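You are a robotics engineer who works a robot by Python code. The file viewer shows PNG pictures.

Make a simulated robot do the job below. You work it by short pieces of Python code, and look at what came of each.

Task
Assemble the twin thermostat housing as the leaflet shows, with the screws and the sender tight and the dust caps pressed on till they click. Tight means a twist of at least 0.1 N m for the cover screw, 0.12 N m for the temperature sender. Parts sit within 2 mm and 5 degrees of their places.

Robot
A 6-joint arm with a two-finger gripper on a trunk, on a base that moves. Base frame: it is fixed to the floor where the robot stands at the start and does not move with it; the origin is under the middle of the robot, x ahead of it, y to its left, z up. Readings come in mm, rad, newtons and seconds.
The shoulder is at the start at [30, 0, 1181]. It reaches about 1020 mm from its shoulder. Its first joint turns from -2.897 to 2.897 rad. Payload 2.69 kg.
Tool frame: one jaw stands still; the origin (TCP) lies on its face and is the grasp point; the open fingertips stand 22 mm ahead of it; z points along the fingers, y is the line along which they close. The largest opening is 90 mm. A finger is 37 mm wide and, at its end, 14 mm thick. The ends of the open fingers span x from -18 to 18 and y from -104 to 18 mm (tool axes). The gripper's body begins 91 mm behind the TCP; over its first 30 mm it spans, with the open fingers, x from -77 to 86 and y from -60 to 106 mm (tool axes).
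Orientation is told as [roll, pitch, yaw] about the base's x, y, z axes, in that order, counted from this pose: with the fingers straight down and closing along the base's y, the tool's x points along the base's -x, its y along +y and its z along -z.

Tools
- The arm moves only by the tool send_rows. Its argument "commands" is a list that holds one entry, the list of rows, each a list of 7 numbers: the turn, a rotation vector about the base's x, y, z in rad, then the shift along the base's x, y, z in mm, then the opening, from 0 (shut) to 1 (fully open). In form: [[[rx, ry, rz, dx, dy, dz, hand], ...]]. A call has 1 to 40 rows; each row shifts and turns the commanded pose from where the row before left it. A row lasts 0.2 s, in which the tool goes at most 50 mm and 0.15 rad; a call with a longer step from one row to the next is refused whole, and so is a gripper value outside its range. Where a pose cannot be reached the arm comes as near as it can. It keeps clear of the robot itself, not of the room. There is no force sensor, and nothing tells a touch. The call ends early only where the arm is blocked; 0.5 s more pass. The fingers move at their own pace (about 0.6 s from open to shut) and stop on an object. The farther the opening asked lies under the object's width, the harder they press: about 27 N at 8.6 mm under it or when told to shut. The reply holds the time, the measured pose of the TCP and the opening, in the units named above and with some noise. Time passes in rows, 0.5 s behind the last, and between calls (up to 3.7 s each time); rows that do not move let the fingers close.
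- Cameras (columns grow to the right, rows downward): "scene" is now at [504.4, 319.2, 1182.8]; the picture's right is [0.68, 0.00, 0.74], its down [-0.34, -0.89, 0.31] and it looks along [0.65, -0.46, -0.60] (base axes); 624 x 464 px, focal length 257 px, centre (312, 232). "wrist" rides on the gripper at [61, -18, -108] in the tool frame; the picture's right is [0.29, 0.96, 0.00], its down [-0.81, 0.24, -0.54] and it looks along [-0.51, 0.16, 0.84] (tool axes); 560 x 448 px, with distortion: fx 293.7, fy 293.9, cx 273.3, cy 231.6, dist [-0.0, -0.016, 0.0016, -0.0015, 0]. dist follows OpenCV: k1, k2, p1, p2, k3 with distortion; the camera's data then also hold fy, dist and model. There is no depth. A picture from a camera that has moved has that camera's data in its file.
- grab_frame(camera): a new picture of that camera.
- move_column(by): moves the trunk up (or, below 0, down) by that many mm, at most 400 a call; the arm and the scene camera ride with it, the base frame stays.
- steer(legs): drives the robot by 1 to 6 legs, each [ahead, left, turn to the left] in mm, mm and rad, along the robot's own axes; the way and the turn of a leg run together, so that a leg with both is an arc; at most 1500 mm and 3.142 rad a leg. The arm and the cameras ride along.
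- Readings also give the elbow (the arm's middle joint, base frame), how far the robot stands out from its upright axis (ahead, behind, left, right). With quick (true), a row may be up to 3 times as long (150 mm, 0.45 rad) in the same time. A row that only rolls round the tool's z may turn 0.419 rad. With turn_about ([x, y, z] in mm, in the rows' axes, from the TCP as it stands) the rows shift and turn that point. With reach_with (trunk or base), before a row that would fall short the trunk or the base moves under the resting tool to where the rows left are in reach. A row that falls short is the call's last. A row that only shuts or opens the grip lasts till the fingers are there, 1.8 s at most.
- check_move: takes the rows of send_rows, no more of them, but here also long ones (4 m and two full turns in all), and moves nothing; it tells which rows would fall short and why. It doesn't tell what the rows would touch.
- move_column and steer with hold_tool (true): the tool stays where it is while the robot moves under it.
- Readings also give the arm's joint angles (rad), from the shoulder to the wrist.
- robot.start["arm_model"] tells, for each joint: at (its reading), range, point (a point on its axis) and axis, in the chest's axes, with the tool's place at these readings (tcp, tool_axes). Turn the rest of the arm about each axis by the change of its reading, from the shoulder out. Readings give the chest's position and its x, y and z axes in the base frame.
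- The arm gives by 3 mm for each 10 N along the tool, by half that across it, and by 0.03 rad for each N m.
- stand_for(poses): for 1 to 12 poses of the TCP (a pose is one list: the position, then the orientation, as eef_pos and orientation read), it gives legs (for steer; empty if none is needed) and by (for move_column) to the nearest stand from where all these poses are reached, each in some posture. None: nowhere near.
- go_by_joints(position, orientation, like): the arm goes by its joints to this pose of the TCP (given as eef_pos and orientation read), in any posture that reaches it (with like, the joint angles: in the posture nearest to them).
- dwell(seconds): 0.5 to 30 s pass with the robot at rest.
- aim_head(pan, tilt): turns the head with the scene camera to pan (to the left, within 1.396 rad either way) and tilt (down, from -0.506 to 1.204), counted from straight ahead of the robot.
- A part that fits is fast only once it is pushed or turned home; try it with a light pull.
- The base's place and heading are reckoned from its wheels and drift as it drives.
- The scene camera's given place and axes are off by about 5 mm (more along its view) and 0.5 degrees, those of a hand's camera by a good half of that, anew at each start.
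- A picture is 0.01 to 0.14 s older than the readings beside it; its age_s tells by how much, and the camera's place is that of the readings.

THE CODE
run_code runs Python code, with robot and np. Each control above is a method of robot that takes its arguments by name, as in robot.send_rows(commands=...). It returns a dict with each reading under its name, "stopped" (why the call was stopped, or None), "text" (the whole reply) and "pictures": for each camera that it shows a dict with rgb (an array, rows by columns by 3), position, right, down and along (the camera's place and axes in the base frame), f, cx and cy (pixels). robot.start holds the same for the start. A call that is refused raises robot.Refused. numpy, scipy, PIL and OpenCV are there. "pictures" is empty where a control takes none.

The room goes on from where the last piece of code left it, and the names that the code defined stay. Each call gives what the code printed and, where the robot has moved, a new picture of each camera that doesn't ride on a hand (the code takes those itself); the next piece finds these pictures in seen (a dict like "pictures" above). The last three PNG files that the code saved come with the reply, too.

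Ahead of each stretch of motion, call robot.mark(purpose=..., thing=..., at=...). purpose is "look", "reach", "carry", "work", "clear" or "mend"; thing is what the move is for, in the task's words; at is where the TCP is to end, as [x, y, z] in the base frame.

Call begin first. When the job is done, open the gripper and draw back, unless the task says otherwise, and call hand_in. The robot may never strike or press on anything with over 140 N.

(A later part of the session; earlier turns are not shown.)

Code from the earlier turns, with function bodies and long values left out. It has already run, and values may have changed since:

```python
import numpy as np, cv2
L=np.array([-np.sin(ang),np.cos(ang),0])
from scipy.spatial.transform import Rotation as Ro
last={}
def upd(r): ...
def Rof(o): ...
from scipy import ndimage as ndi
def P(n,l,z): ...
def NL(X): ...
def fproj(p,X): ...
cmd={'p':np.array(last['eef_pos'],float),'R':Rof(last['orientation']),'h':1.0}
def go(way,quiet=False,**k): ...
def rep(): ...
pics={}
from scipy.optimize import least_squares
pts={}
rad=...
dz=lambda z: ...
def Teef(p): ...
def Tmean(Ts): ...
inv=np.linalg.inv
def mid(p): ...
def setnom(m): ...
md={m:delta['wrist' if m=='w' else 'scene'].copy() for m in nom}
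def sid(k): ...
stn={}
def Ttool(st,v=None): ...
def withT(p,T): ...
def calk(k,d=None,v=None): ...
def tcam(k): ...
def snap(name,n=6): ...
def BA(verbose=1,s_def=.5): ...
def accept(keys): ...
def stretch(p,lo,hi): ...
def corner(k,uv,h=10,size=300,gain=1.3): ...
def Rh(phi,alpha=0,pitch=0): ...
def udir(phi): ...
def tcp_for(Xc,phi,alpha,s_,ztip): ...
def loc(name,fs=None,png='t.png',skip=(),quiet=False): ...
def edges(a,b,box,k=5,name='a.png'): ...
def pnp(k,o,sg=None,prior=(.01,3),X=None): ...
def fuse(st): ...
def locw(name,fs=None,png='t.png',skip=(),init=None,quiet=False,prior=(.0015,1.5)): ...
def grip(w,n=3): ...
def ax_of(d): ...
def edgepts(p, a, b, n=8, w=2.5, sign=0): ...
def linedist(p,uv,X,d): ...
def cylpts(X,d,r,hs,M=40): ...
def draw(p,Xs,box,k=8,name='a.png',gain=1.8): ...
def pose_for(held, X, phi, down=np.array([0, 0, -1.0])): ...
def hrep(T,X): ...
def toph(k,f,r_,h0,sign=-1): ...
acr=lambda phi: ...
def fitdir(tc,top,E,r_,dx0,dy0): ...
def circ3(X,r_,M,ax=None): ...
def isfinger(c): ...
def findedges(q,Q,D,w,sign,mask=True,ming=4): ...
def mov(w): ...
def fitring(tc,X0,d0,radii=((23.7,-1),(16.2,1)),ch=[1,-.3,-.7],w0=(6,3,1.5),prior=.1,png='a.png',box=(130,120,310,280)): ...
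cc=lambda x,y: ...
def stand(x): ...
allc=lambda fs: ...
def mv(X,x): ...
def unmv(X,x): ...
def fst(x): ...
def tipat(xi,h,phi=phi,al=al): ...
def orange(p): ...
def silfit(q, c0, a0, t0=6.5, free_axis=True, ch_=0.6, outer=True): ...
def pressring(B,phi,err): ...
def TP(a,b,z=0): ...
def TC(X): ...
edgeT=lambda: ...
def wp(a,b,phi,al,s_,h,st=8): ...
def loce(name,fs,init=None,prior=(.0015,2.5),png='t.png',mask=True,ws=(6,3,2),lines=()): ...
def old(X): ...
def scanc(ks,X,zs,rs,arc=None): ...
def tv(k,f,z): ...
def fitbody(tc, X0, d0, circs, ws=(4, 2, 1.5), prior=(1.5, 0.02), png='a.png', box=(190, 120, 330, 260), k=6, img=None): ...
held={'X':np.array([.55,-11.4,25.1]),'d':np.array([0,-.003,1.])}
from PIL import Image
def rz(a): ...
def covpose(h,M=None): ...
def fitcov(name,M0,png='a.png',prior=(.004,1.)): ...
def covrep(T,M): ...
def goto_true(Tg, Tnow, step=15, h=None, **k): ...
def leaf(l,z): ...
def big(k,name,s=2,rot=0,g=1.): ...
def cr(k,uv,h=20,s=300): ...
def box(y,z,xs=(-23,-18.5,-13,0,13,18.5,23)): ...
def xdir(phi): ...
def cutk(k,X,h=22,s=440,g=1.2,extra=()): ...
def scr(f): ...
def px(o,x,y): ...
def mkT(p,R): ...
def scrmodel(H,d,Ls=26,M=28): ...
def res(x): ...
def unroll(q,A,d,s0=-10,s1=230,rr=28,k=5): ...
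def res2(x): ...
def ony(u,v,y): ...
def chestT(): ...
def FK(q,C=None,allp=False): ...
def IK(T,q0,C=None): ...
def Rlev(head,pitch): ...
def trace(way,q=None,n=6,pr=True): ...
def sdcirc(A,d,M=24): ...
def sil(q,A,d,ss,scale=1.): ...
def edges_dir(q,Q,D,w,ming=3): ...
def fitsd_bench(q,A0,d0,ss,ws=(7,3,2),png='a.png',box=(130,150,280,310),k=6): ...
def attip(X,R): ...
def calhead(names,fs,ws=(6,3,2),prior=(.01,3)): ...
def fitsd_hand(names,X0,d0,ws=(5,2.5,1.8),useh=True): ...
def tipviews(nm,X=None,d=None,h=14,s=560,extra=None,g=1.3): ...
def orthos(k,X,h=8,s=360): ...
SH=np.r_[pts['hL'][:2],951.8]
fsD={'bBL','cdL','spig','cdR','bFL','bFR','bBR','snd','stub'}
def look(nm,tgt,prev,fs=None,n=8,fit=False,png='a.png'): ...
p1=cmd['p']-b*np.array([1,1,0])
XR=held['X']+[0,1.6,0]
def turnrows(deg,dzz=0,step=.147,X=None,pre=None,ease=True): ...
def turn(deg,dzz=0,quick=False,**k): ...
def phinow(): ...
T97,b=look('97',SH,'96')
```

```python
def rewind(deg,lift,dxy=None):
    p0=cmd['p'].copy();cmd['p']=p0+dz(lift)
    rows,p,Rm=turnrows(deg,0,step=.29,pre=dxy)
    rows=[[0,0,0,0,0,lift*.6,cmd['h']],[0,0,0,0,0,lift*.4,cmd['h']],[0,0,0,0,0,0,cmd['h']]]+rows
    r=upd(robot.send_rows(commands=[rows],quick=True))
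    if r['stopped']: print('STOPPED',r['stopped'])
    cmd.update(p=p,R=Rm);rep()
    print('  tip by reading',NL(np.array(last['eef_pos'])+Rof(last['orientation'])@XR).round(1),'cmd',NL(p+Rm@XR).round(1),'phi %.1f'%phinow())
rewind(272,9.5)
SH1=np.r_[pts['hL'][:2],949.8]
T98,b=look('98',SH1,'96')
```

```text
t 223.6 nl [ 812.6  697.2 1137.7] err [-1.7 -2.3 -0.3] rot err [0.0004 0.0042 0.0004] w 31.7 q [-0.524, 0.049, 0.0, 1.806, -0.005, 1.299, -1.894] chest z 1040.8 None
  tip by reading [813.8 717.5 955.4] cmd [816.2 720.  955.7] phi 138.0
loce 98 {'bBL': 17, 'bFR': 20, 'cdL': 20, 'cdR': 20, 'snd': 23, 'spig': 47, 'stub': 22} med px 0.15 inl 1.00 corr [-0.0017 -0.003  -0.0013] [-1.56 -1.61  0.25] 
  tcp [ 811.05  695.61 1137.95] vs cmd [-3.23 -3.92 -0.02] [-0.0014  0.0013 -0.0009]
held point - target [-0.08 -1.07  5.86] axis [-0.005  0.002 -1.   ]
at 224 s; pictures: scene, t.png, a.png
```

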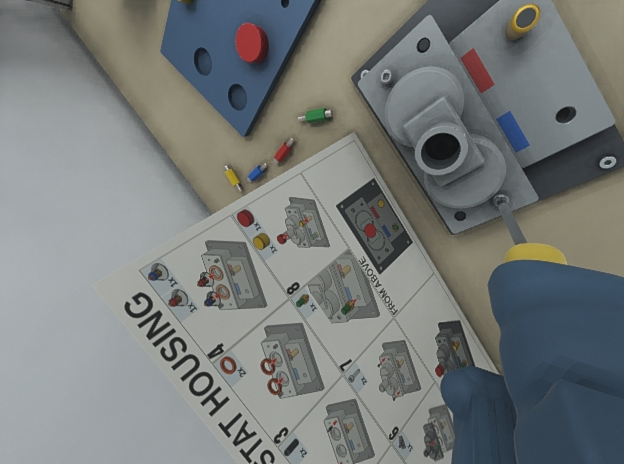

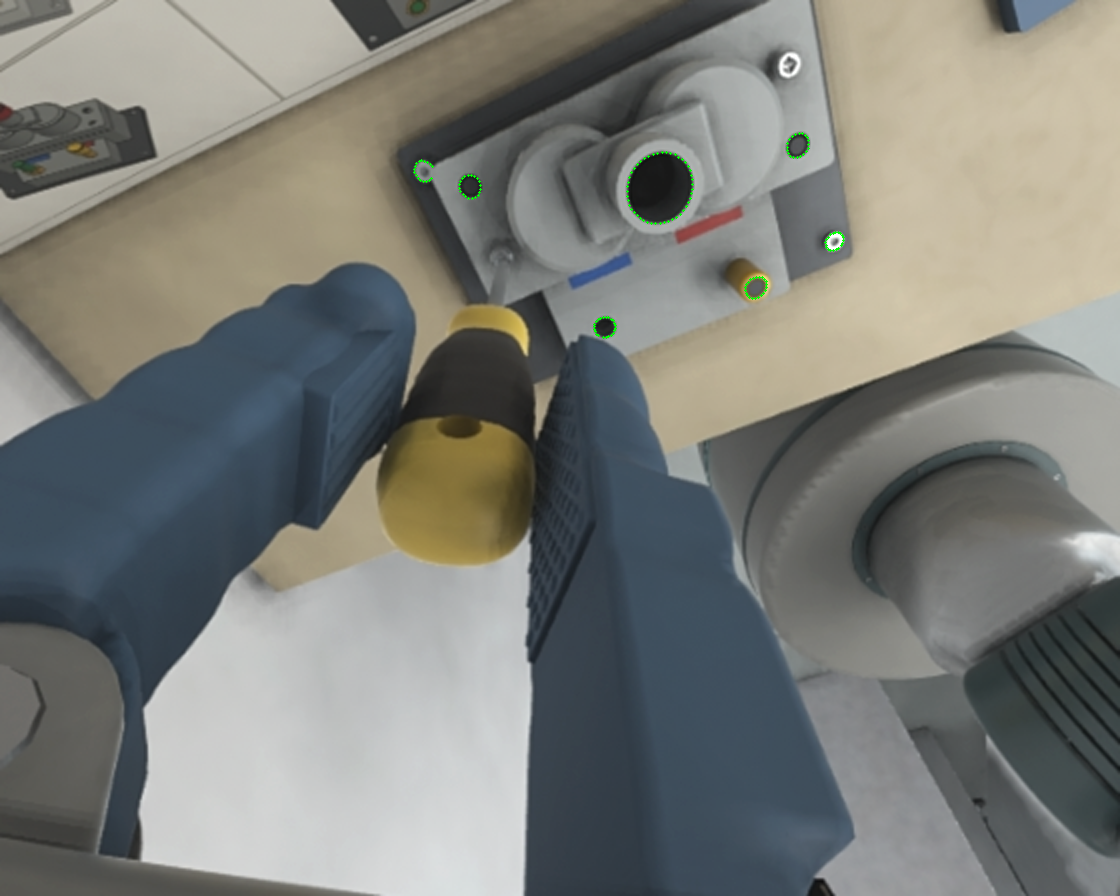

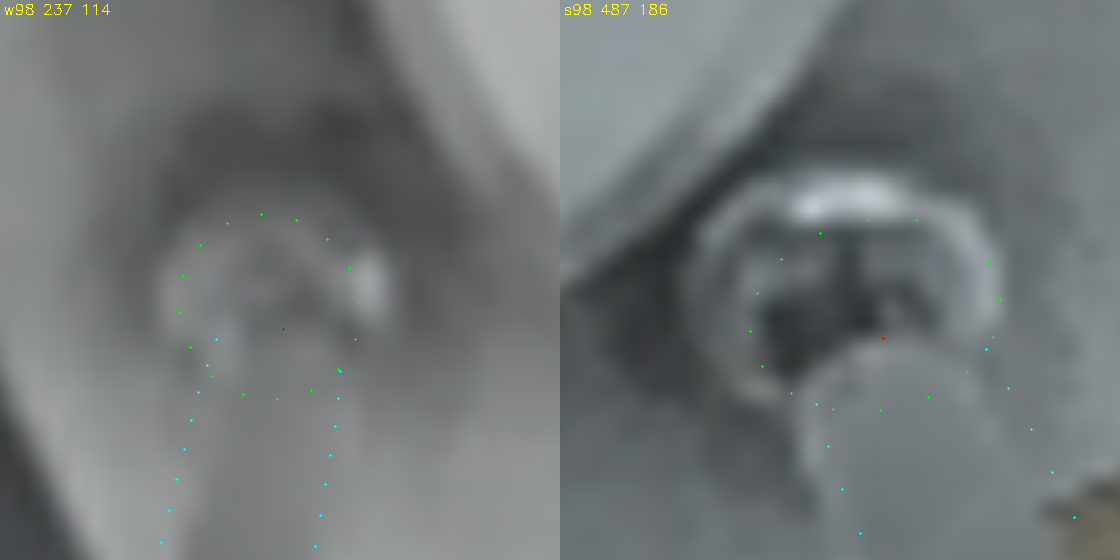

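```python
MH=mid(pics['s93']);hd={'93':md[MH].copy()}
def calhead1(nm,fs=None,ws=(7,3,2),prior=(.008,1.5),v0=None):
    v0=hd['93'] if v0 is None else v0;v=v0.copy()
    for w in ws:
        S=[];q=calk('s'+nm,v)
        for f in (fs or fsD):
            Q,D=circ3(pts[f],rad[f][0],int(np.clip(rad[f][0]*4,20,50)));E,nn,ok=findedges(q,Q,D,w,rad[f][1],False)
            if ok.sum()>.6*len(Q): S.append((Q[ok],E[ok],nn[ok],f))
        Q,E,nn=[np.vstack([s[i] for s in S]) for i in range(3)];c=.5 if w<4 else 1.5
        raw=lambda v:((fproj(calk('s'+nm,v),Q)-E)*nn).sum(1)
        def res(v):
            r_=raw(v);return np.r_[np.sign(r_)*c*np.sqrt(np.log1p((r_/c)**2))/.5,(v-v0)/np.r_[[prior[0]]*3,[prior[1]]*3]]
        v=least_squares(res,v,x_scale=np.r_[[.001]*3,[.3]*3]).x
    hd[nm]=v;md[MH]=v;print('head cal',v[:3].round(4),v[3:].round(2),'med',np.median(np.abs(raw(v))).round(2),[s[3] for s in S])
def refit(nm,tgt,upd_=True,png='a.png'):
    global XR
    calhead1(nm);X,d=fitsd_hand([nm],held['X'],held['d'],ws=(3.5,2.5,1.8),useh=False)
    if upd_: held['X']=X;XR=X+[0,1.6,0]
    T=Ttool(nm);b=(T@[*X,1])[:3]-tgt;print('tip - target',NL(b).round(2))
    Image.fromarray(tipviews(nm,X,extra=[(circ3(tgt,4.4,16)[0],(0,255,0))])).save(png);return b
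for nm in ('95','96','97'): refit(nm,SH,False)
b=refit('98',SH1)
```

```text
head cal [ 0.0077 -0.0028 -0.0006] [-0.15  1.57  9.03] med 0.1 ['spig', 'bFL', 'bBL', 'cdL', 'snd']
driver tip [-13.16 -20.42 182.  ] dir [ 0.0054 -0.016   0.9999] at grip [-14.14 -17.51   0.03] med 0.25
tip - target [-0.57  0.02  0.58]
head cal [ 0.0095 -0.0007 -0.0002] [0.31 1.11 7.15] med 0.11 ['bFR', 'spig', 'stub', 'bFL', 'cdR', 'cdL', 'snd']
driver tip [-12.79 -19.38 182.  ] dir [ 0.0036 -0.006   1.    ] at grip [-13.45 -18.29   0.  ] med 0.2
tip - target [-0.64 -0.34 -1.48]
head cal [ 0.0082 -0.0037 -0.0028] [-0.79  1.97  8.73] med 0.14 ['bFL', 'bBL', 'cdL', 'snd']
driver tip [-12.2  -19.29 182.  ] dir [ 0.0067 -0.0162  0.9998] at grip [-13.42 -16.34   0.03] med 0.2
tip - target [-0.39  0.02 -1.61]
head cal [ 0.0078 -0.0009  0.0009] [-0.02  1.48  7.93] med 0.12 ['spig', 'stub', 'bFL', 'cdR', 'cdL', 'snd']
driver tip [-11.87 -19.05 182.  ] dir [ 0.0106 -0.0022  0.9999] at grip [-13.81 -18.66   0.01] med 0.31
tip - target [-0.24 -2.48  5.88]
at 224 s; pictures: a.png
```

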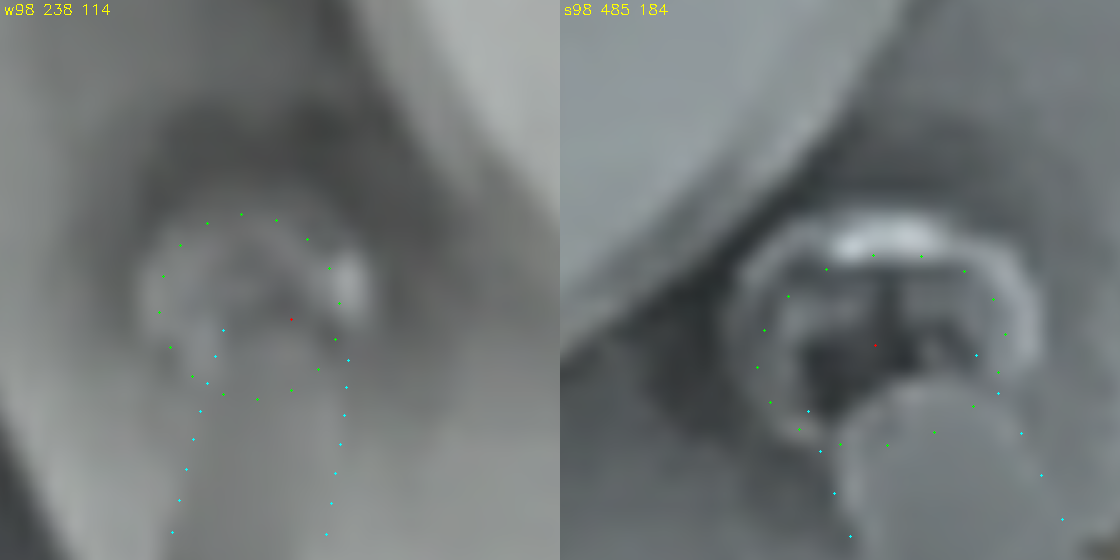

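```python
def tipread(): return NL(np.array(last['eef_pos'])+Rof(last['orientation'])@XR)
def engage(b,down):
    p1=cmd['p']-(b-(P(-.4,0,0)-P(0,0,0)))*np.array([1,1,0])
    go([(p1-dz(1.0),None,None),(p1-dz(down),None,None,2.8)],ease=False);print('  tip by reading',tipread().round(1))
engage(b,9.2)
if tipread()[2]<951.2:
    turn(-270,-1.6)
    T99,_=look('99',SH1,'97');refit('99',SH1,False)
```

```text
t 224.6 nl [ 812.6  698.  1132.1] err [-1.6 -4.   3.3] rot err [0.0023 0.0008 0.0044] w 31.7 q [-0.529, 0.054, 0.0, 1.819, -0.003, 1.279, -1.895] chest z 1041.2 None
  tip by reading [814.  717.5 949.9]
t 231.9 nl [ 834.9  717.8 1131.7] err [-0.1 -1.6  4.5] rot err [0.0011 0.0092 0.0008] w 31.7 q [-0.541, 0.115, 0.0, 1.745, -0.007, 1.281, 2.834] chest z 1041.1 None
  tip by reading [814.2 719.2 949.7] cmd [815.9 721.1 945. ] phi 228.0
loce 99 {'bBL': 20, 'bBR': 9, 'bFL': 20, 'bFR': 5, 'cdL': 20, 'snd': 19} med px 0.12 inl 0.91 corr [-0.0001 -0.0005  0.0004] [ 0.11 -1.79 -0.19] 
  tcp [ 834.99  715.97 1131.51] vs cmd [ 0.04 -3.34  4.34] [0.001  0.0086 0.0012]
held point - target [-0.82  0.42 -0.35] axis [-0.013 -0.006 -1.   ]
head cal [ 0.0091 -0.0041 -0.002 ] [-0.83  1.97  8.61] med 0.12 ['bFL', 'bBL', 'cdL', 'snd']
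driver tip [-11.84 -18.36 182.  ] dir [ 0.0101 -0.0088  0.9999] at grip [-13.67 -16.75   0.02] med 0.16
tip - target [-0.28 -0.01 -0.34]
at 232 s; pictures: scene, t.png, a.png
```

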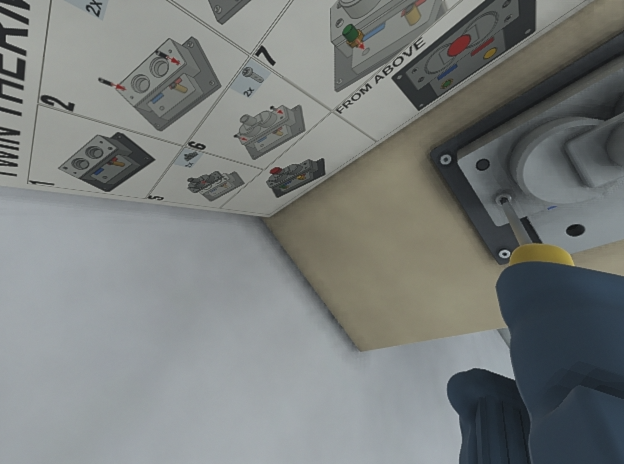

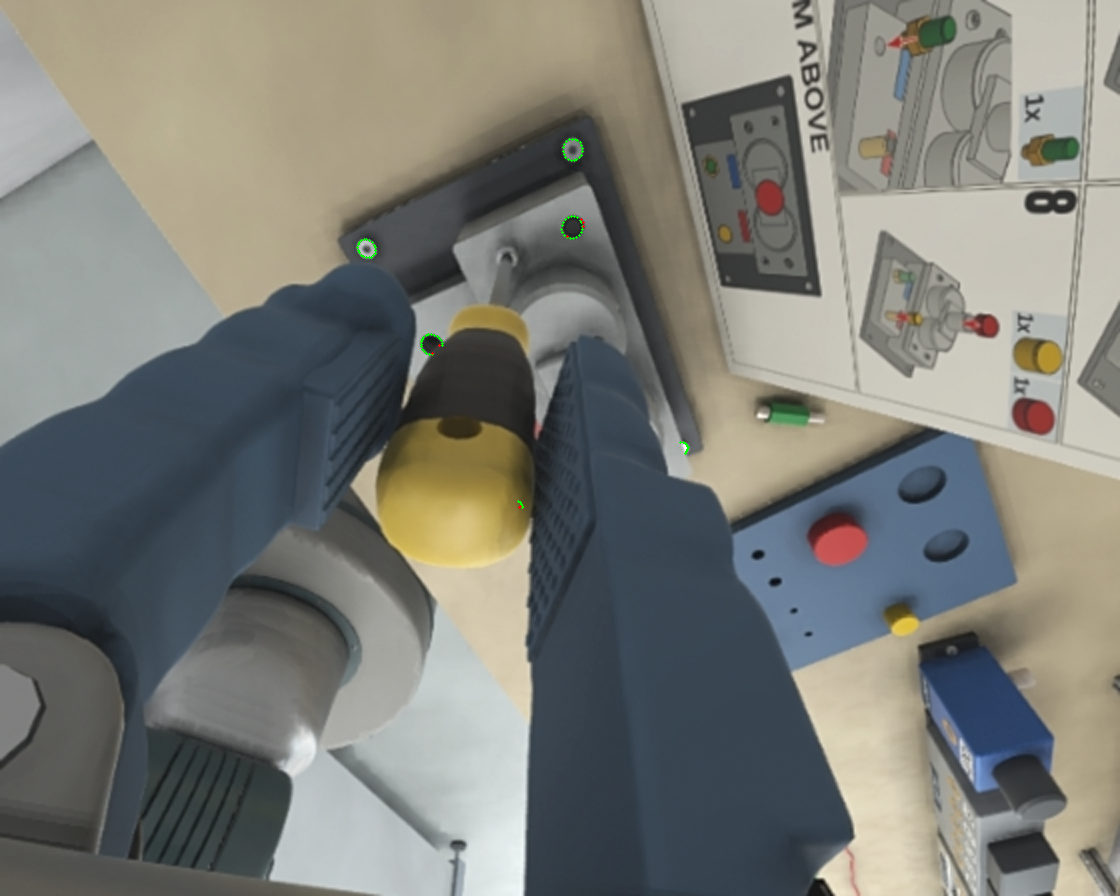

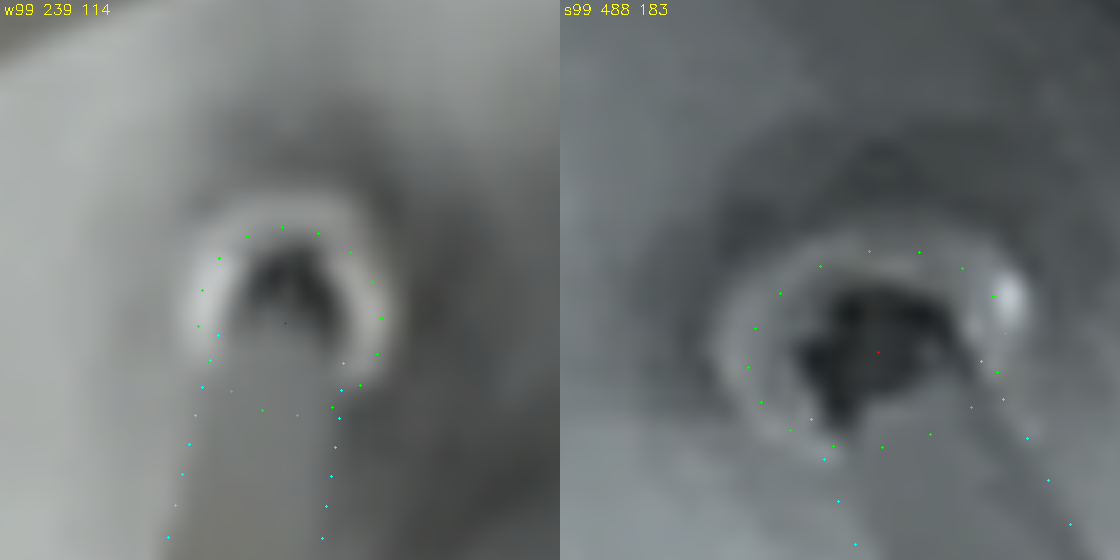

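```python
def buttpos(nm):
    p=pics['w'+nm];g=p['rgb'].astype(float);y=g[...,0]+g[...,1]-2*g[...,2]
    # lower edge of the yellow butt, and yellow/black border beside the hole
    def edge(us,v0,v1,sg):
        out=[]
        for u in us:
            c=ndi.gaussian_filter1d(y[v0:v1,u],.8,order=1)*sg;j=c[1:-1].argmax()+1;out.append(v0+j+.5*(c[j-1]-c[j+1])/(c[j-1]-2*c[j]+c[j+1]))
        return np.mean(out)
    return round(edge(range(222,242),272,296,-1),2),round(edge(range(244,254),203,225,1),2),round(edge(range(238,248),146,160,1),2)
for nm in ('92','93','94','95','96','97','98','99'): print(nm,buttpos(nm),round(FK(pics['w'+nm]['q'])[2,3],1),pics['w'+nm]['eef'][2],round(Ttool(nm)[2,3],1))
rewind(270,9.8,dxy=.8*L)
SH2=np.r_[pts['hL'][:2],949.2]
T100,_=look('100',SH2,'98');b=refit('100',SH2);print(buttpos('100'))
```

```text
92 (np.float64(281.92), np.float64(211.39), np.float64(152.14)) 913.3 909.7 909.7
93 (np.float64(282.34), np.float64(211.37), np.float64(151.91)) 1157.0 1154.8 1155.3
94 (np.float64(282.36), np.float64(211.36), np.float64(151.92)) 1138.5 1135.5 1136.1
95 (np.float64(282.35), np.float64(211.29), np.float64(152.19)) 1136.3 1134.8 1134.4
96 (np.float64(281.67), np.float64(211.35), np.float64(152.65)) 1135.4 1133.7 1132.6
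97 (np.float64(282.57), np.float64(212.09), np.float64(152.13)) 1134.0 1131.5 1132.2
98 (np.float64(282.33), np.float64(212.11), np.float64(152.17)) 1140.5 1137.7 1137.9
99 (np.float64(283.04), np.float64(212.63), np.float64(152.18)) 1133.8 1131.7 1131.5
t 236.7 nl [ 814.1  699.  1138.1] err [ 0.  -3.8  1.1] rot err [ 0.0026 -0.0037 -0.0025] w 31.7 q [-0.529, 0.051, 0.0, 1.805, -0.005, 1.292, -1.885] chest z 1040.8 None
  tip by reading [816.4 718.7 956. ] cmd [815.9 721.9 954.8] phi 138.0
loce 100 {'bBL': 17, 'bFL': 10, 'bFR': 20, 'cdL': 20, 'cdR': 20, 'snd': 24, 'spig': 47, 'stub': 22} med px 0.14 inl 0.99 corr [-0.0024 -0.0021 -0.001 ] [-2.33 -0.08 -0.19] 
  tcp [ 811.81  698.9  1137.91] vs cmd [-2.31 -3.91  0.94] [ 0.0002 -0.0058 -0.0036]
held point - target [1.71 1.49 6.54] axis [ 0.002  0.006 -1.   ]
head cal [0.0082 0.     0.0003] [0.14 1.37 8.41] med 0.13 ['spig', 'stub', 'bFL', 'cdR', 'cdL', 'snd']
driver tip [-12.5  -19.47 182.  ] dir [-0.0012 -0.0201  0.9998] at grip [-12.28 -15.81   0.04] med 0.28
tip - target [1.53 2.21 6.53]
(np.float64(282.75), np.float64(212.63), np.float64(152.23))
at 237 s; pictures: scene, t.png, a.png
```

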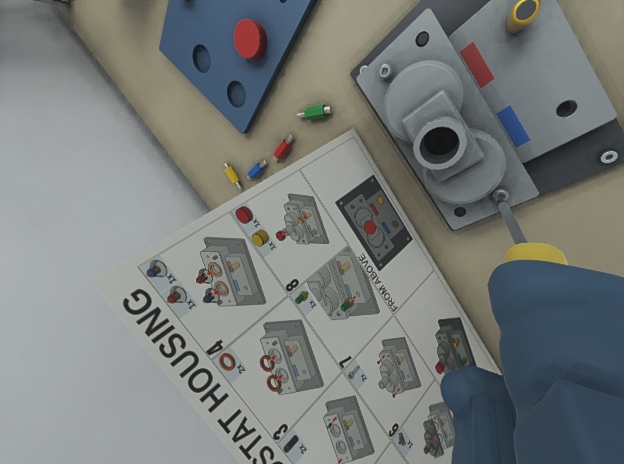

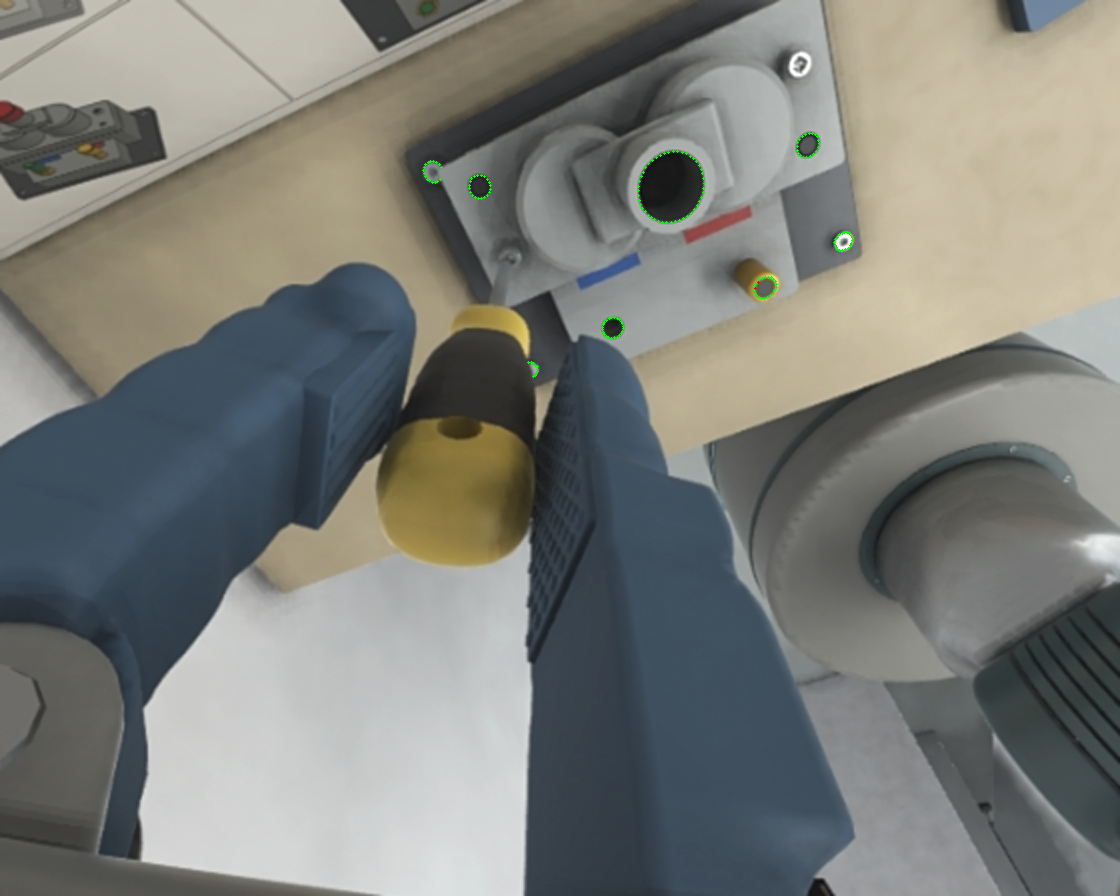

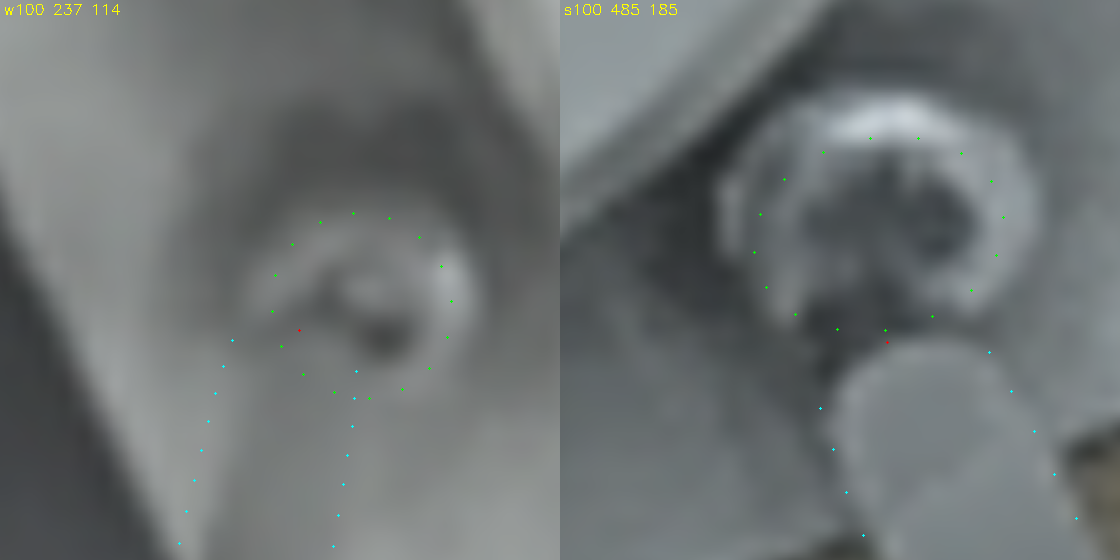

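```python
b=b*.85
engage(b,9.6)
T101,_=look('101',SH2,'100');b1=refit('101',SH2,False)
ok=np.linalg.norm(b1[:2])<1.3 and b1[2]<1.2
if ok:
    turn(-270,-.8)
    T102,_=look('102',SH2,'99');refit('102',SH2,False);print(buttpos('102'))
```

```text
t 238.2 nl [ 812.7  698.1 1130.2] err [ 0.3 -2.8  2.8] rot err [ 0.0055 -0.0067  0.0065] w 31.7 q [-0.529, 0.045, 0.0, 1.827, -0.003, 1.269, -1.897] chest z 1040.8 None
  tip by reading [815.  719.2 948.1]
loce 101 {'bBL': 17, 'bFL': 5, 'bFR': 20, 'cdL': 20, 'cdR': 20, 'snd': 21, 'spig': 47, 'stub': 22} med px 0.16 inl 0.99 corr [-0.0028 -0.0021 -0.0007] [-2.97 -0.72  1.26] 
  tcp [ 809.77  697.38 1131.46] vs cmd [-2.65 -3.55  4.09] [ 0.0026 -0.0088  0.0058]
held point - target [-0.34  1.3   0.16] axis [ 0.004  0.009 -1.   ]
head cal [ 0.0086 -0.0002  0.0004] [0.06 1.53 8.3 ] med 0.12 ['spig', 'stub', 'bFL', 'cdR', 'cdL', 'snd']
driver tip [-12.77 -19.79 182.  ] dir [-0.0044 -0.021   0.9998] at grip [-11.97 -15.96   0.04] med 0.28
tip - target [-0.33  1.73  0.16]
at 238 s; pictures: scene, t.png, a.png
```

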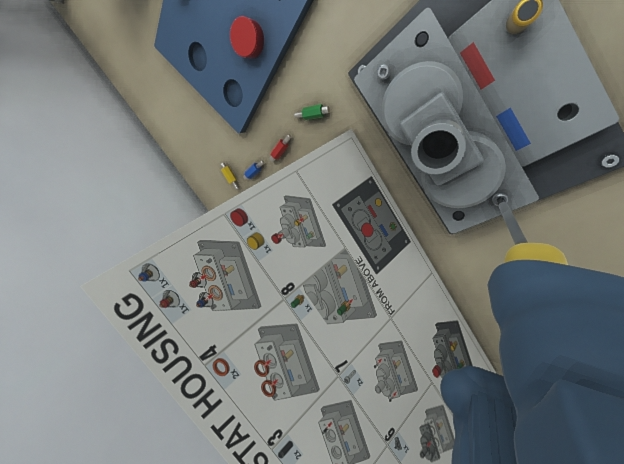

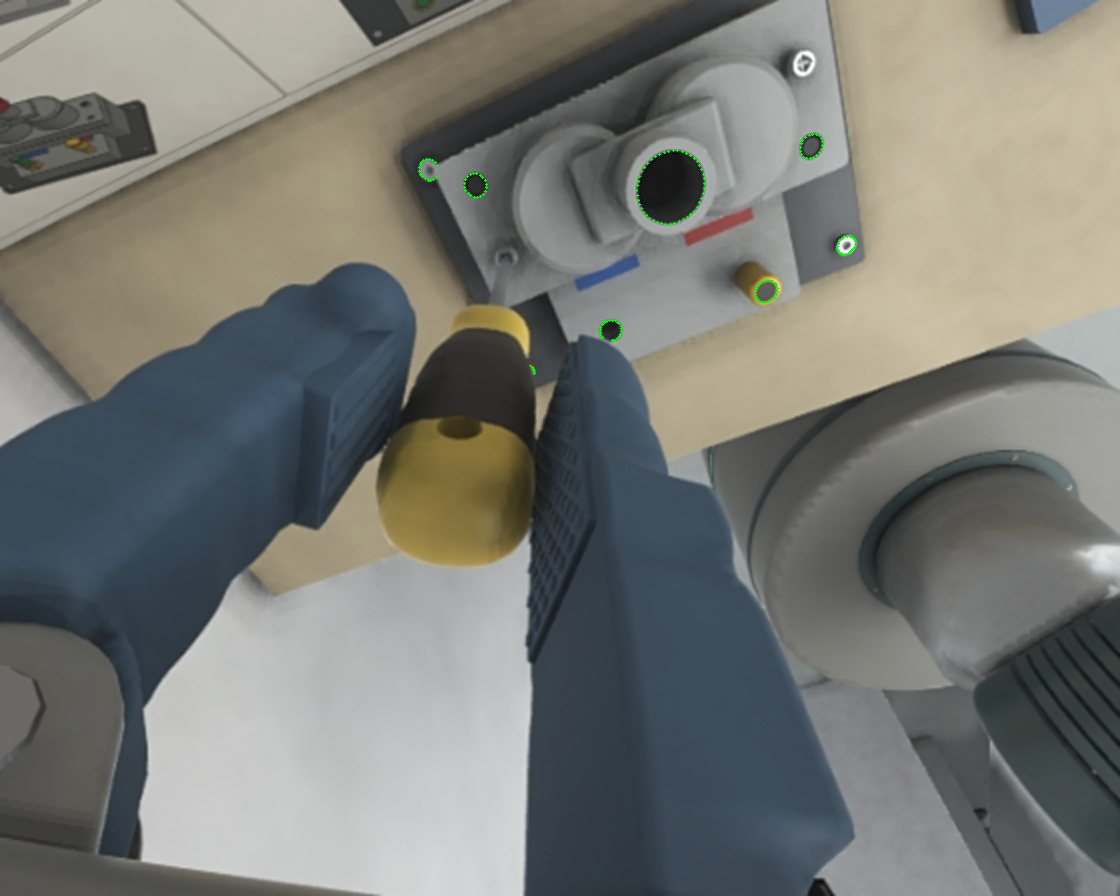

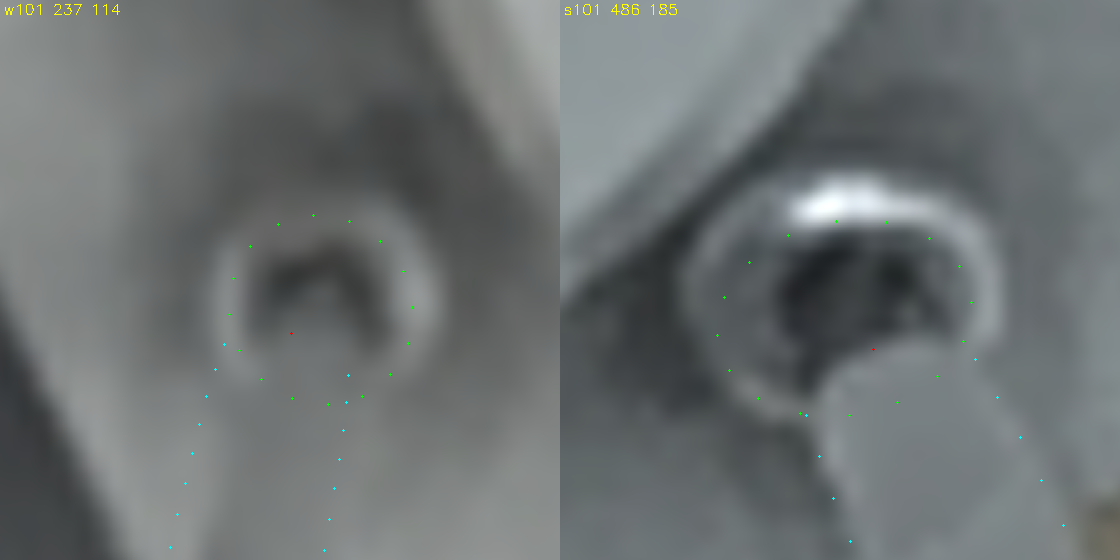

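```python
Z0=P(-.4,0,0)-P(0,0,0)
def seatX(nm,tgt):
    T=Ttool(nm);dw=T[:3,:3]@held['d'];tw=(T@[*held['X'],1])[:3];w=np.r_[(tgt+Z0)[:2],tw[2]];X=(inv(T)@[*w,1])[:3];X=X+held['d']*(182-X[2]);return X
for nm in ('95','96','97','99','101'): print(nm,seatX(nm,SH).round(2))
held['X']=np.array([-11.8,-18.5,182.]);XR=held['X']+[0,1.6,0]
turn(-270,-.8)
T102,_=look('102',SH2,'99');print(buttpos('102'),seatX('102',SH).round(2))
```

```text
95 [-13.01 -20.35 182.  ]
96 [-13.14 -19.61 182.  ]
97 [-12.23 -19.29 182.  ]
99 [-11.91 -18.45 182.  ]
101 [-11.68 -18.45 182.  ]
t 245.4 nl [ 831.3  715.9 1130.6] err [-1.2 -2.2  4. ] rot err [ 0.0084 -0.0016  0.0089] w 31.7 q [-0.539, 0.099, 0.0, 1.766, -0.003, 1.265, 2.826] chest z 1040.8 None
  tip by reading [812.4 718.8 948.4] cmd [813.9 719.5 944.4] phi 228.0
loce 102 {'bBL': 20, 'bBR': 8, 'bFL': 20, 'cdL': 20, 'snd': 20} med px 0.10 inl 0.92 corr [-0.0005 -0.0006 -0.0005] [ 0.56 -2.72  0.13] 
  tcp [ 831.84  713.21 1130.73] vs cmd [-0.64 -4.87  4.16] [ 0.0079 -0.0022  0.0083]
held point - target [-2.06 -0.97 -0.67] axis [-0.005  0.004 -1.   ]
(np.float64(283.6), np.float64(213.52), np.float64(151.45)) [ -9.98 -17.9  182.  ]
at 245 s; pictures: scene, t.png, a.png
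```

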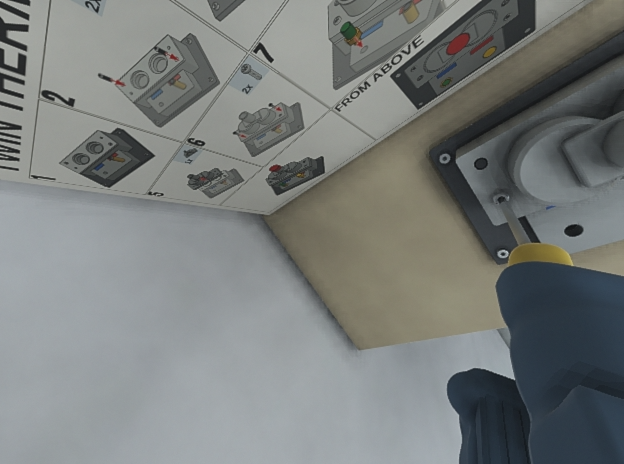

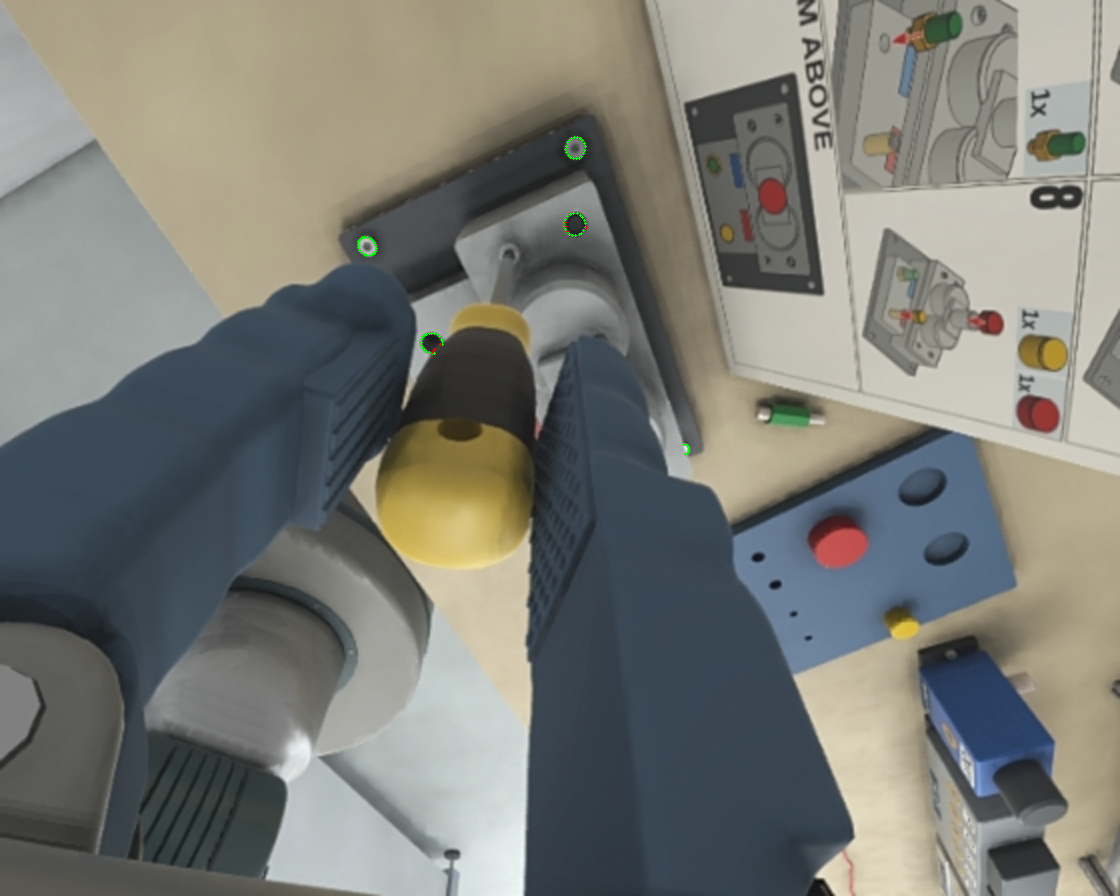

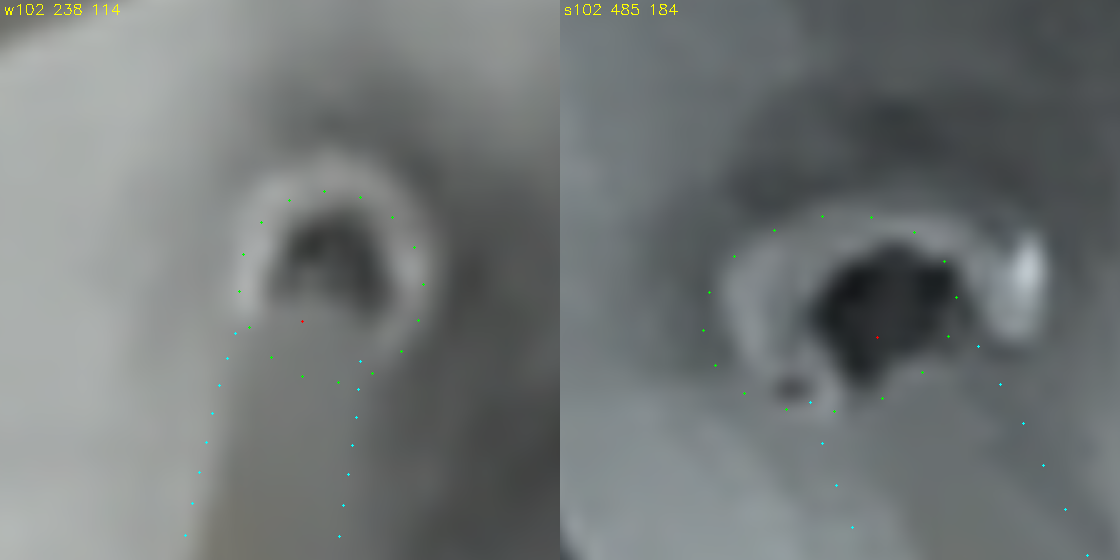

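```python
tc=tcam('w102')
def feats(x):
    dx,tl,dzz=x;f=lambda X:fproj(tc,np.array([X[0]+dx+tl*X[2],X[1],X[2]+dzz]))[0,1]
    return np.array([f([-13-11,-18,-20]),f([-13+15.5,-12,-9]),f([-13+13,-16,72]),dx+tl*182])
J=np.stack([(feats(np.eye(3)[i]*s_)-feats(np.zeros(3)))/s_ for i,s_ in enumerate((.1,.001,.1))],1);print(J.round(2))
def slip(nm,tgt=None):
    y=np.r_[np.array(buttpos(nm))-np.array(buttpos('95')),0];W=np.array([.5,1,1,0])
    if tgt is not None: y[3]=seatX(nm,tgt)[0]-seatX('95',SH)[0];W[3]=.5
    x=np.linalg.lstsq(J*W[:,None],y*W,rcond=None)[0];return x
for nm,a in (('95',0),('96',110),('97',332),('99',602),('101',602),('102',872)):
    x=slip(nm,SH);T=Ttool(nm);z=(T@[*seatX(nm,SH),1])[2];print(nm,a,x.round(3),'tip z',round(z,2),'with slip',round(z-x[2],2))
```

```text
[[  -1.78   35.59   -1.73]
 [  -2.12   19.1    -1.3 ]
 [  -1.5  -108.16   -0.52]
 [   1.    182.      0.  ]]
95 0 [0. 0. 0.] tip z 952.38 with slip 952.38
96 110 [-0.828  0.002  1.299] tip z 950.31 with slip 949.01
97 332 [-0.92   0.009  1.006] tip z 950.19 with slip 949.18
99 602 [-1.196  0.012  1.083] tip z 949.46 with slip 948.37
101 602 [-1.497  0.014  1.573] tip z 949.37 with slip 947.79
102 872 [-1.962  0.026  1.843] tip z 948.55 with slip 946.71
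at 245 s; pictures: none, as the robot has not moved
```

```python
def setX(X):
    global XR
    held['X']=np.array(X,float);XR=held['X']+[0,1.6,0]
    d=held['X']-np.array([-11.5,-18.2,0]);held['d']=d/np.linalg.norm(d)
def cmdtip(): return cmd['p']+cmd['R']@XR
flat=np.array([1,1,0.])
cnt=[102]
def nxt(): cnt[0]+=1;return str(cnt[0])
def qloce(nm,prev):
    import io,contextlib
    with contextlib.redirect_stdout(io.StringIO()) as f: T=loce(nm,fsD,init=stn[prev],png='t.png',mask=True,prior=(.002,2))
    s=f.getvalue();print('  ',nm,s[s.index('med px'):].split('\n')[0]);return T
def qlook(tgt,prev,png='a.png'):
    nm=nxt();snap(nm,6);T=qloce(nm,prev);b=(T@[*held['X'],1])[:3]-tgt
    print('   tip - screw',NL(b).round(2),'tip z %.2f'%(tgt[2]+b[2]),[float(a) for a in buttpos(nm)])
    Image.fromarray(tipviews(nm,extra=[(circ3(tgt,4.4,16)[0],(0,255,0))])).save(png);return nm,b
def reseat(S,zseat,home,back=270,prevA='100',pre=3.0):
    # lift out, wind back, look, press in again
    c=cmdtip();rewind(back,zseat+5.3-c[2],dxy=(home-c)*flat)
    tgt=np.r_[S[:2],zseat];nm,b=qlook(tgt,prevA,'a.png')
    engage(b*np.array([.9,.9,1]),b[2]+pre)
    nm,b=qlook(tgt,nm,'b.png');return nm,b
setX(seatX('102',SH));homeL=P(815.1,720.6,0)
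nm,b=reseat(SH,948.55,homeL)
if np.linalg.norm((b-Z0)[:2])<1.3 and b[2]<1.0:
    turn(-270,-.7,pre=(homeL-cmdtip())*flat*.7)
    nm,b=qlook(np.r_[SH[:2],948.5],'102','c.png');print(seatX(nm,SH).round(2))
```

```text
t 250.1 nl [ 811.3  701.4 1137.1] err [-1.4 -2.2  1.1] rot err [ 0.0014  0.0025 -0.0026] w 31.7 q [-0.536, 0.049, 0.0, 1.806, -0.003, 1.295, -1.881] chest z 1040.7 None
  tip by reading [813.3 718.4 954.9] cmd [815.1 720.6 953.8] phi 138.0
   103 med px 0.15 inl 0.99 corr [-0.0018 -0.0035  0.0008] [-1.88 -0.95  0.8 ] 
   tip - screw [-0.84  0.56  7.13] tip z 955.68 [283.33, 213.62, 151.45]
t 251.5 nl [ 811.7  701.3 1130.6] err [-1.4 -1.8  4.7] rot err [ 0.0061 -0.0017  0.0064] w 31.7 q [-0.531, 0.052, 0.0, 1.822, -0.002, 1.272, -1.894] chest z 1040.8 None
  tip by reading [813.9 719.4 948.5]
   104 med px 0.16 inl 0.99 corr [-0.0031 -0.002  -0.0008] [-1.79 -2.12  0.14] 
   tip - screw [-0.28  0.05  0.05] tip z 948.60 [283.33, 213.54, 151.45]
t 258.7 nl [ 832.5  714.9 1129. ] err [ 0.3 -3.2  3.8] rot err [0.0031 0.0057 0.0008] w 31.7 q [-0.541, 0.106, 0.0, 1.761, -0.005, 1.272, 2.833] chest z 1040.5 None
  tip by reading [814.4 717.4 946.9] cmd [815.2 720.4 943. ] phi 228.0
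   105 med px 0.14 inl 0.92 corr [ 0.0002 -0.0004  0.0021] [ 0.26 -0.52  1.04] 
   tip - screw [-0.5  -0.01 -0.56] tip z 947.94 [283.76, 213.85, 151.3]
[ -9.91 -17.83 182.  ]
at 259 s; pictures: scene, b.png, t.png, c.png
```

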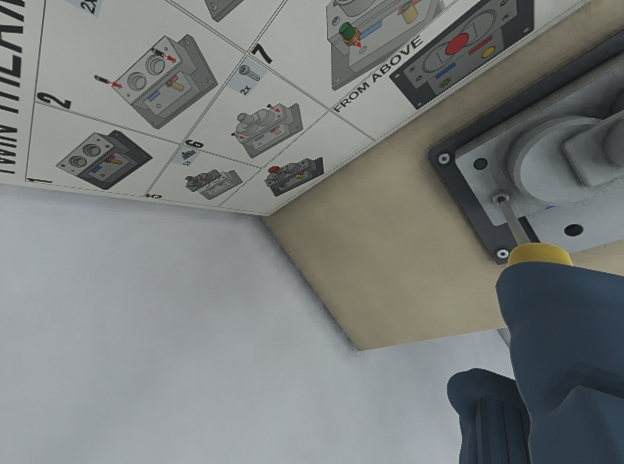

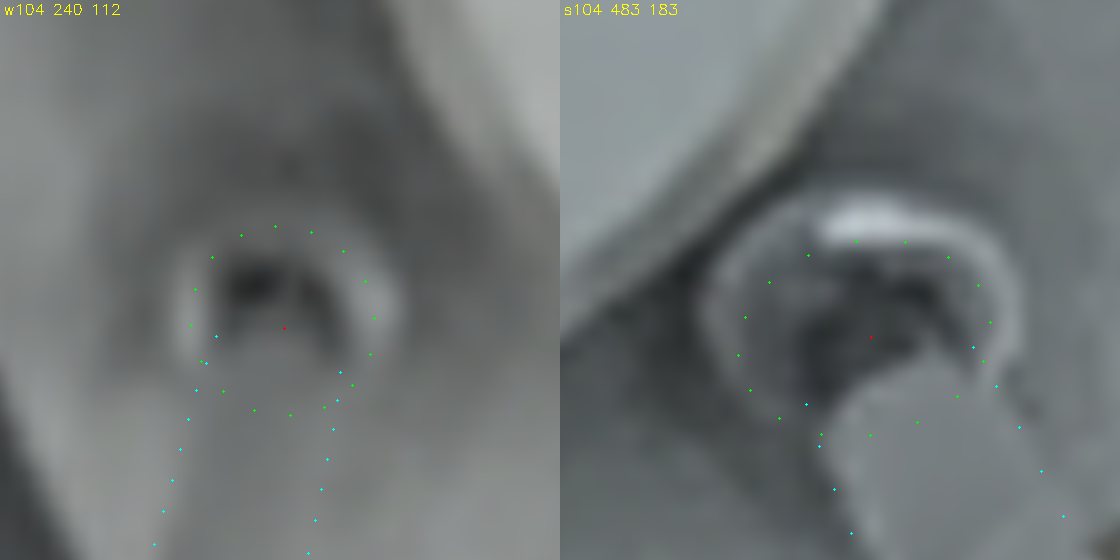

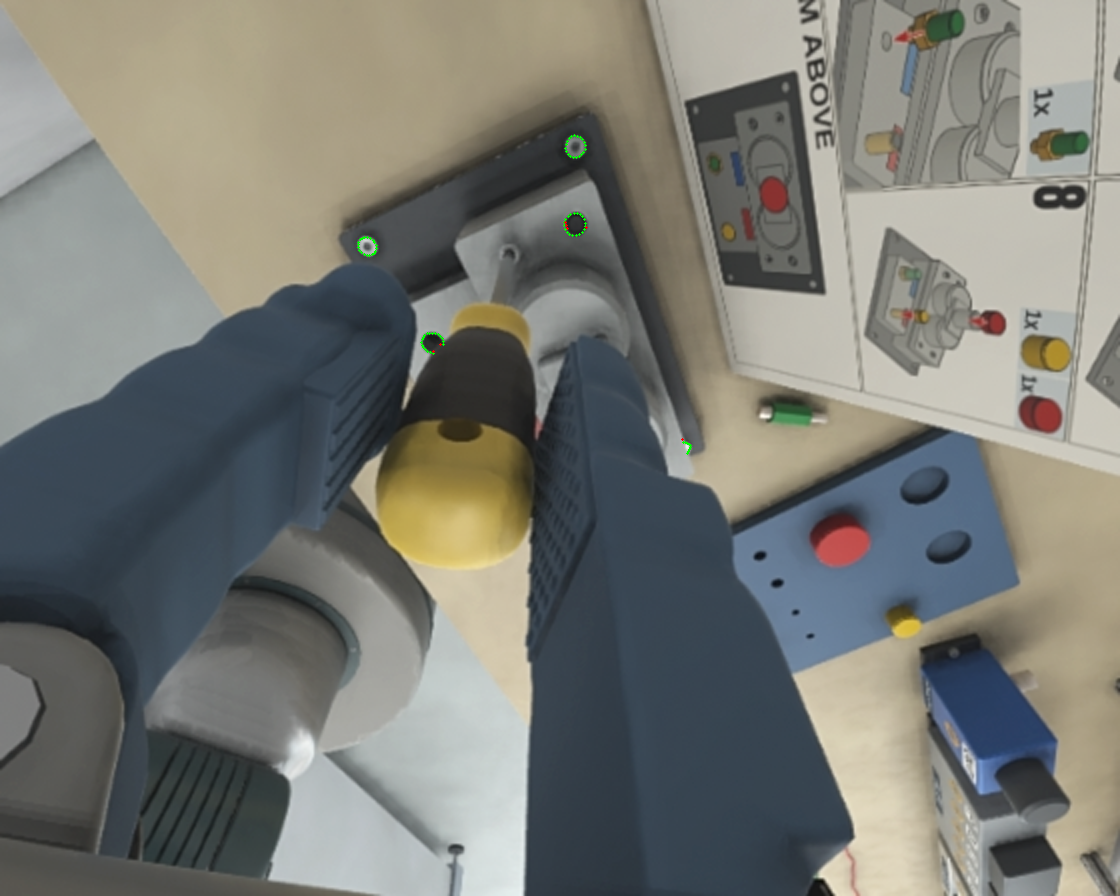

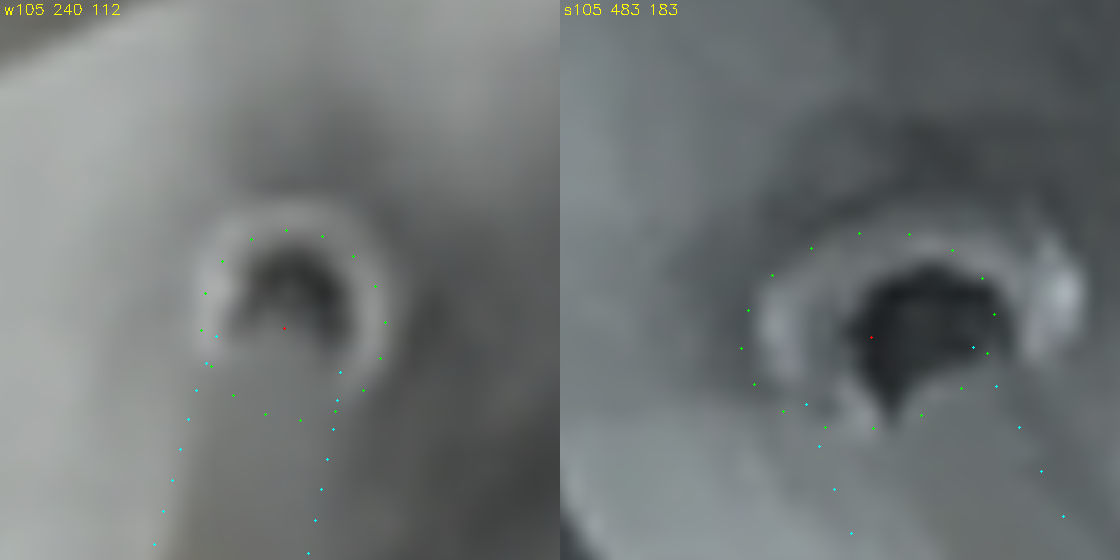

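```python
def stroke(S,zseat,home,prevA,prevB,deg=270,pre=2.0):
    nm,b=reseat(S,zseat,home,prevA=prevA,pre=pre)
    if np.linalg.norm((b-Z0)[:2])<1.4 and b[2]<1.0:
        turn(-deg,-.7*deg/270,pre=(home-cmdtip())*flat*.7)
        nm,b=qlook(np.r_[S[:2],zseat],prevB,'c.png');print('   in hand',seatX(nm,S).round(2))
    else: print('NOT SEATED')
    return nm,b
setX(seatX('105',SH))
nm,b=stroke(SH,947.94,homeL,'104','105')
```

```text
t 263.3 nl [ 812.7  701.8 1138.3] err [-0.  -2.   2.9] rot err [ 0.0016 -0.002   0.0025] w 31.7 q [-0.532, 0.049, 0.0, 1.805, -0.005, 1.295, -1.885] chest z 1040.5 None
  tip by reading [815.3 719.  956.1] cmd [815.1 720.6 953.2] phi 138.0
   106 med px 0.16 inl 0.98 corr [-0.0022 -0.0024 -0.0011] [-2.35 -2.22  0.62] 
   tip - screw [ 0.59 -0.31  8.79] tip z 956.73 [283.5, 213.88, 151.33]
t 264.3 nl [ 811.2  701.7 1130.1] err [-0.5 -2.3  5.5] rot err [ 0.0007 -0.0025  0.0005] w 31.7 q [-0.536, 0.051, 0.0, 1.827, -0.005, 1.271, -1.881] chest z 1040.5 None
  tip by reading [814.  718.8 947.9]
   107 med px 0.15 inl 0.99 corr [-0.002  -0.0027 -0.0008] [-2.41 -1.46 -0.19] 
   tip - screw [-0.73  0.31 -0.22] tip z 947.72 [283.53, 213.89, 151.35]
t 271.5 nl [ 831.7  715.4 1129. ] err [-0.  -2.8  5.1] rot err [0.0037 0.0026 0.0048] w 31.7 q [-0.541, 0.103, 0.0, 1.765, -0.007, 1.267, 2.831] chest z 1040.5 None
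  tip by reading [814.1 718.2 946.9] cmd [814.8 720.7 941.7] phi 228.0
   108 med px 0.11 inl 0.90 corr [-0.0005 -0.0006  0.001 ] [ 0.64 -1.38  0.38] 
   tip - screw [-0.28 -0.17 -0.71] tip z 947.23 [283.83, 213.95, 151.35]
   in hand [ -9.86 -18.03 182.  ]
at 271 s; pictures: scene, b.png, t.png, c.png
```

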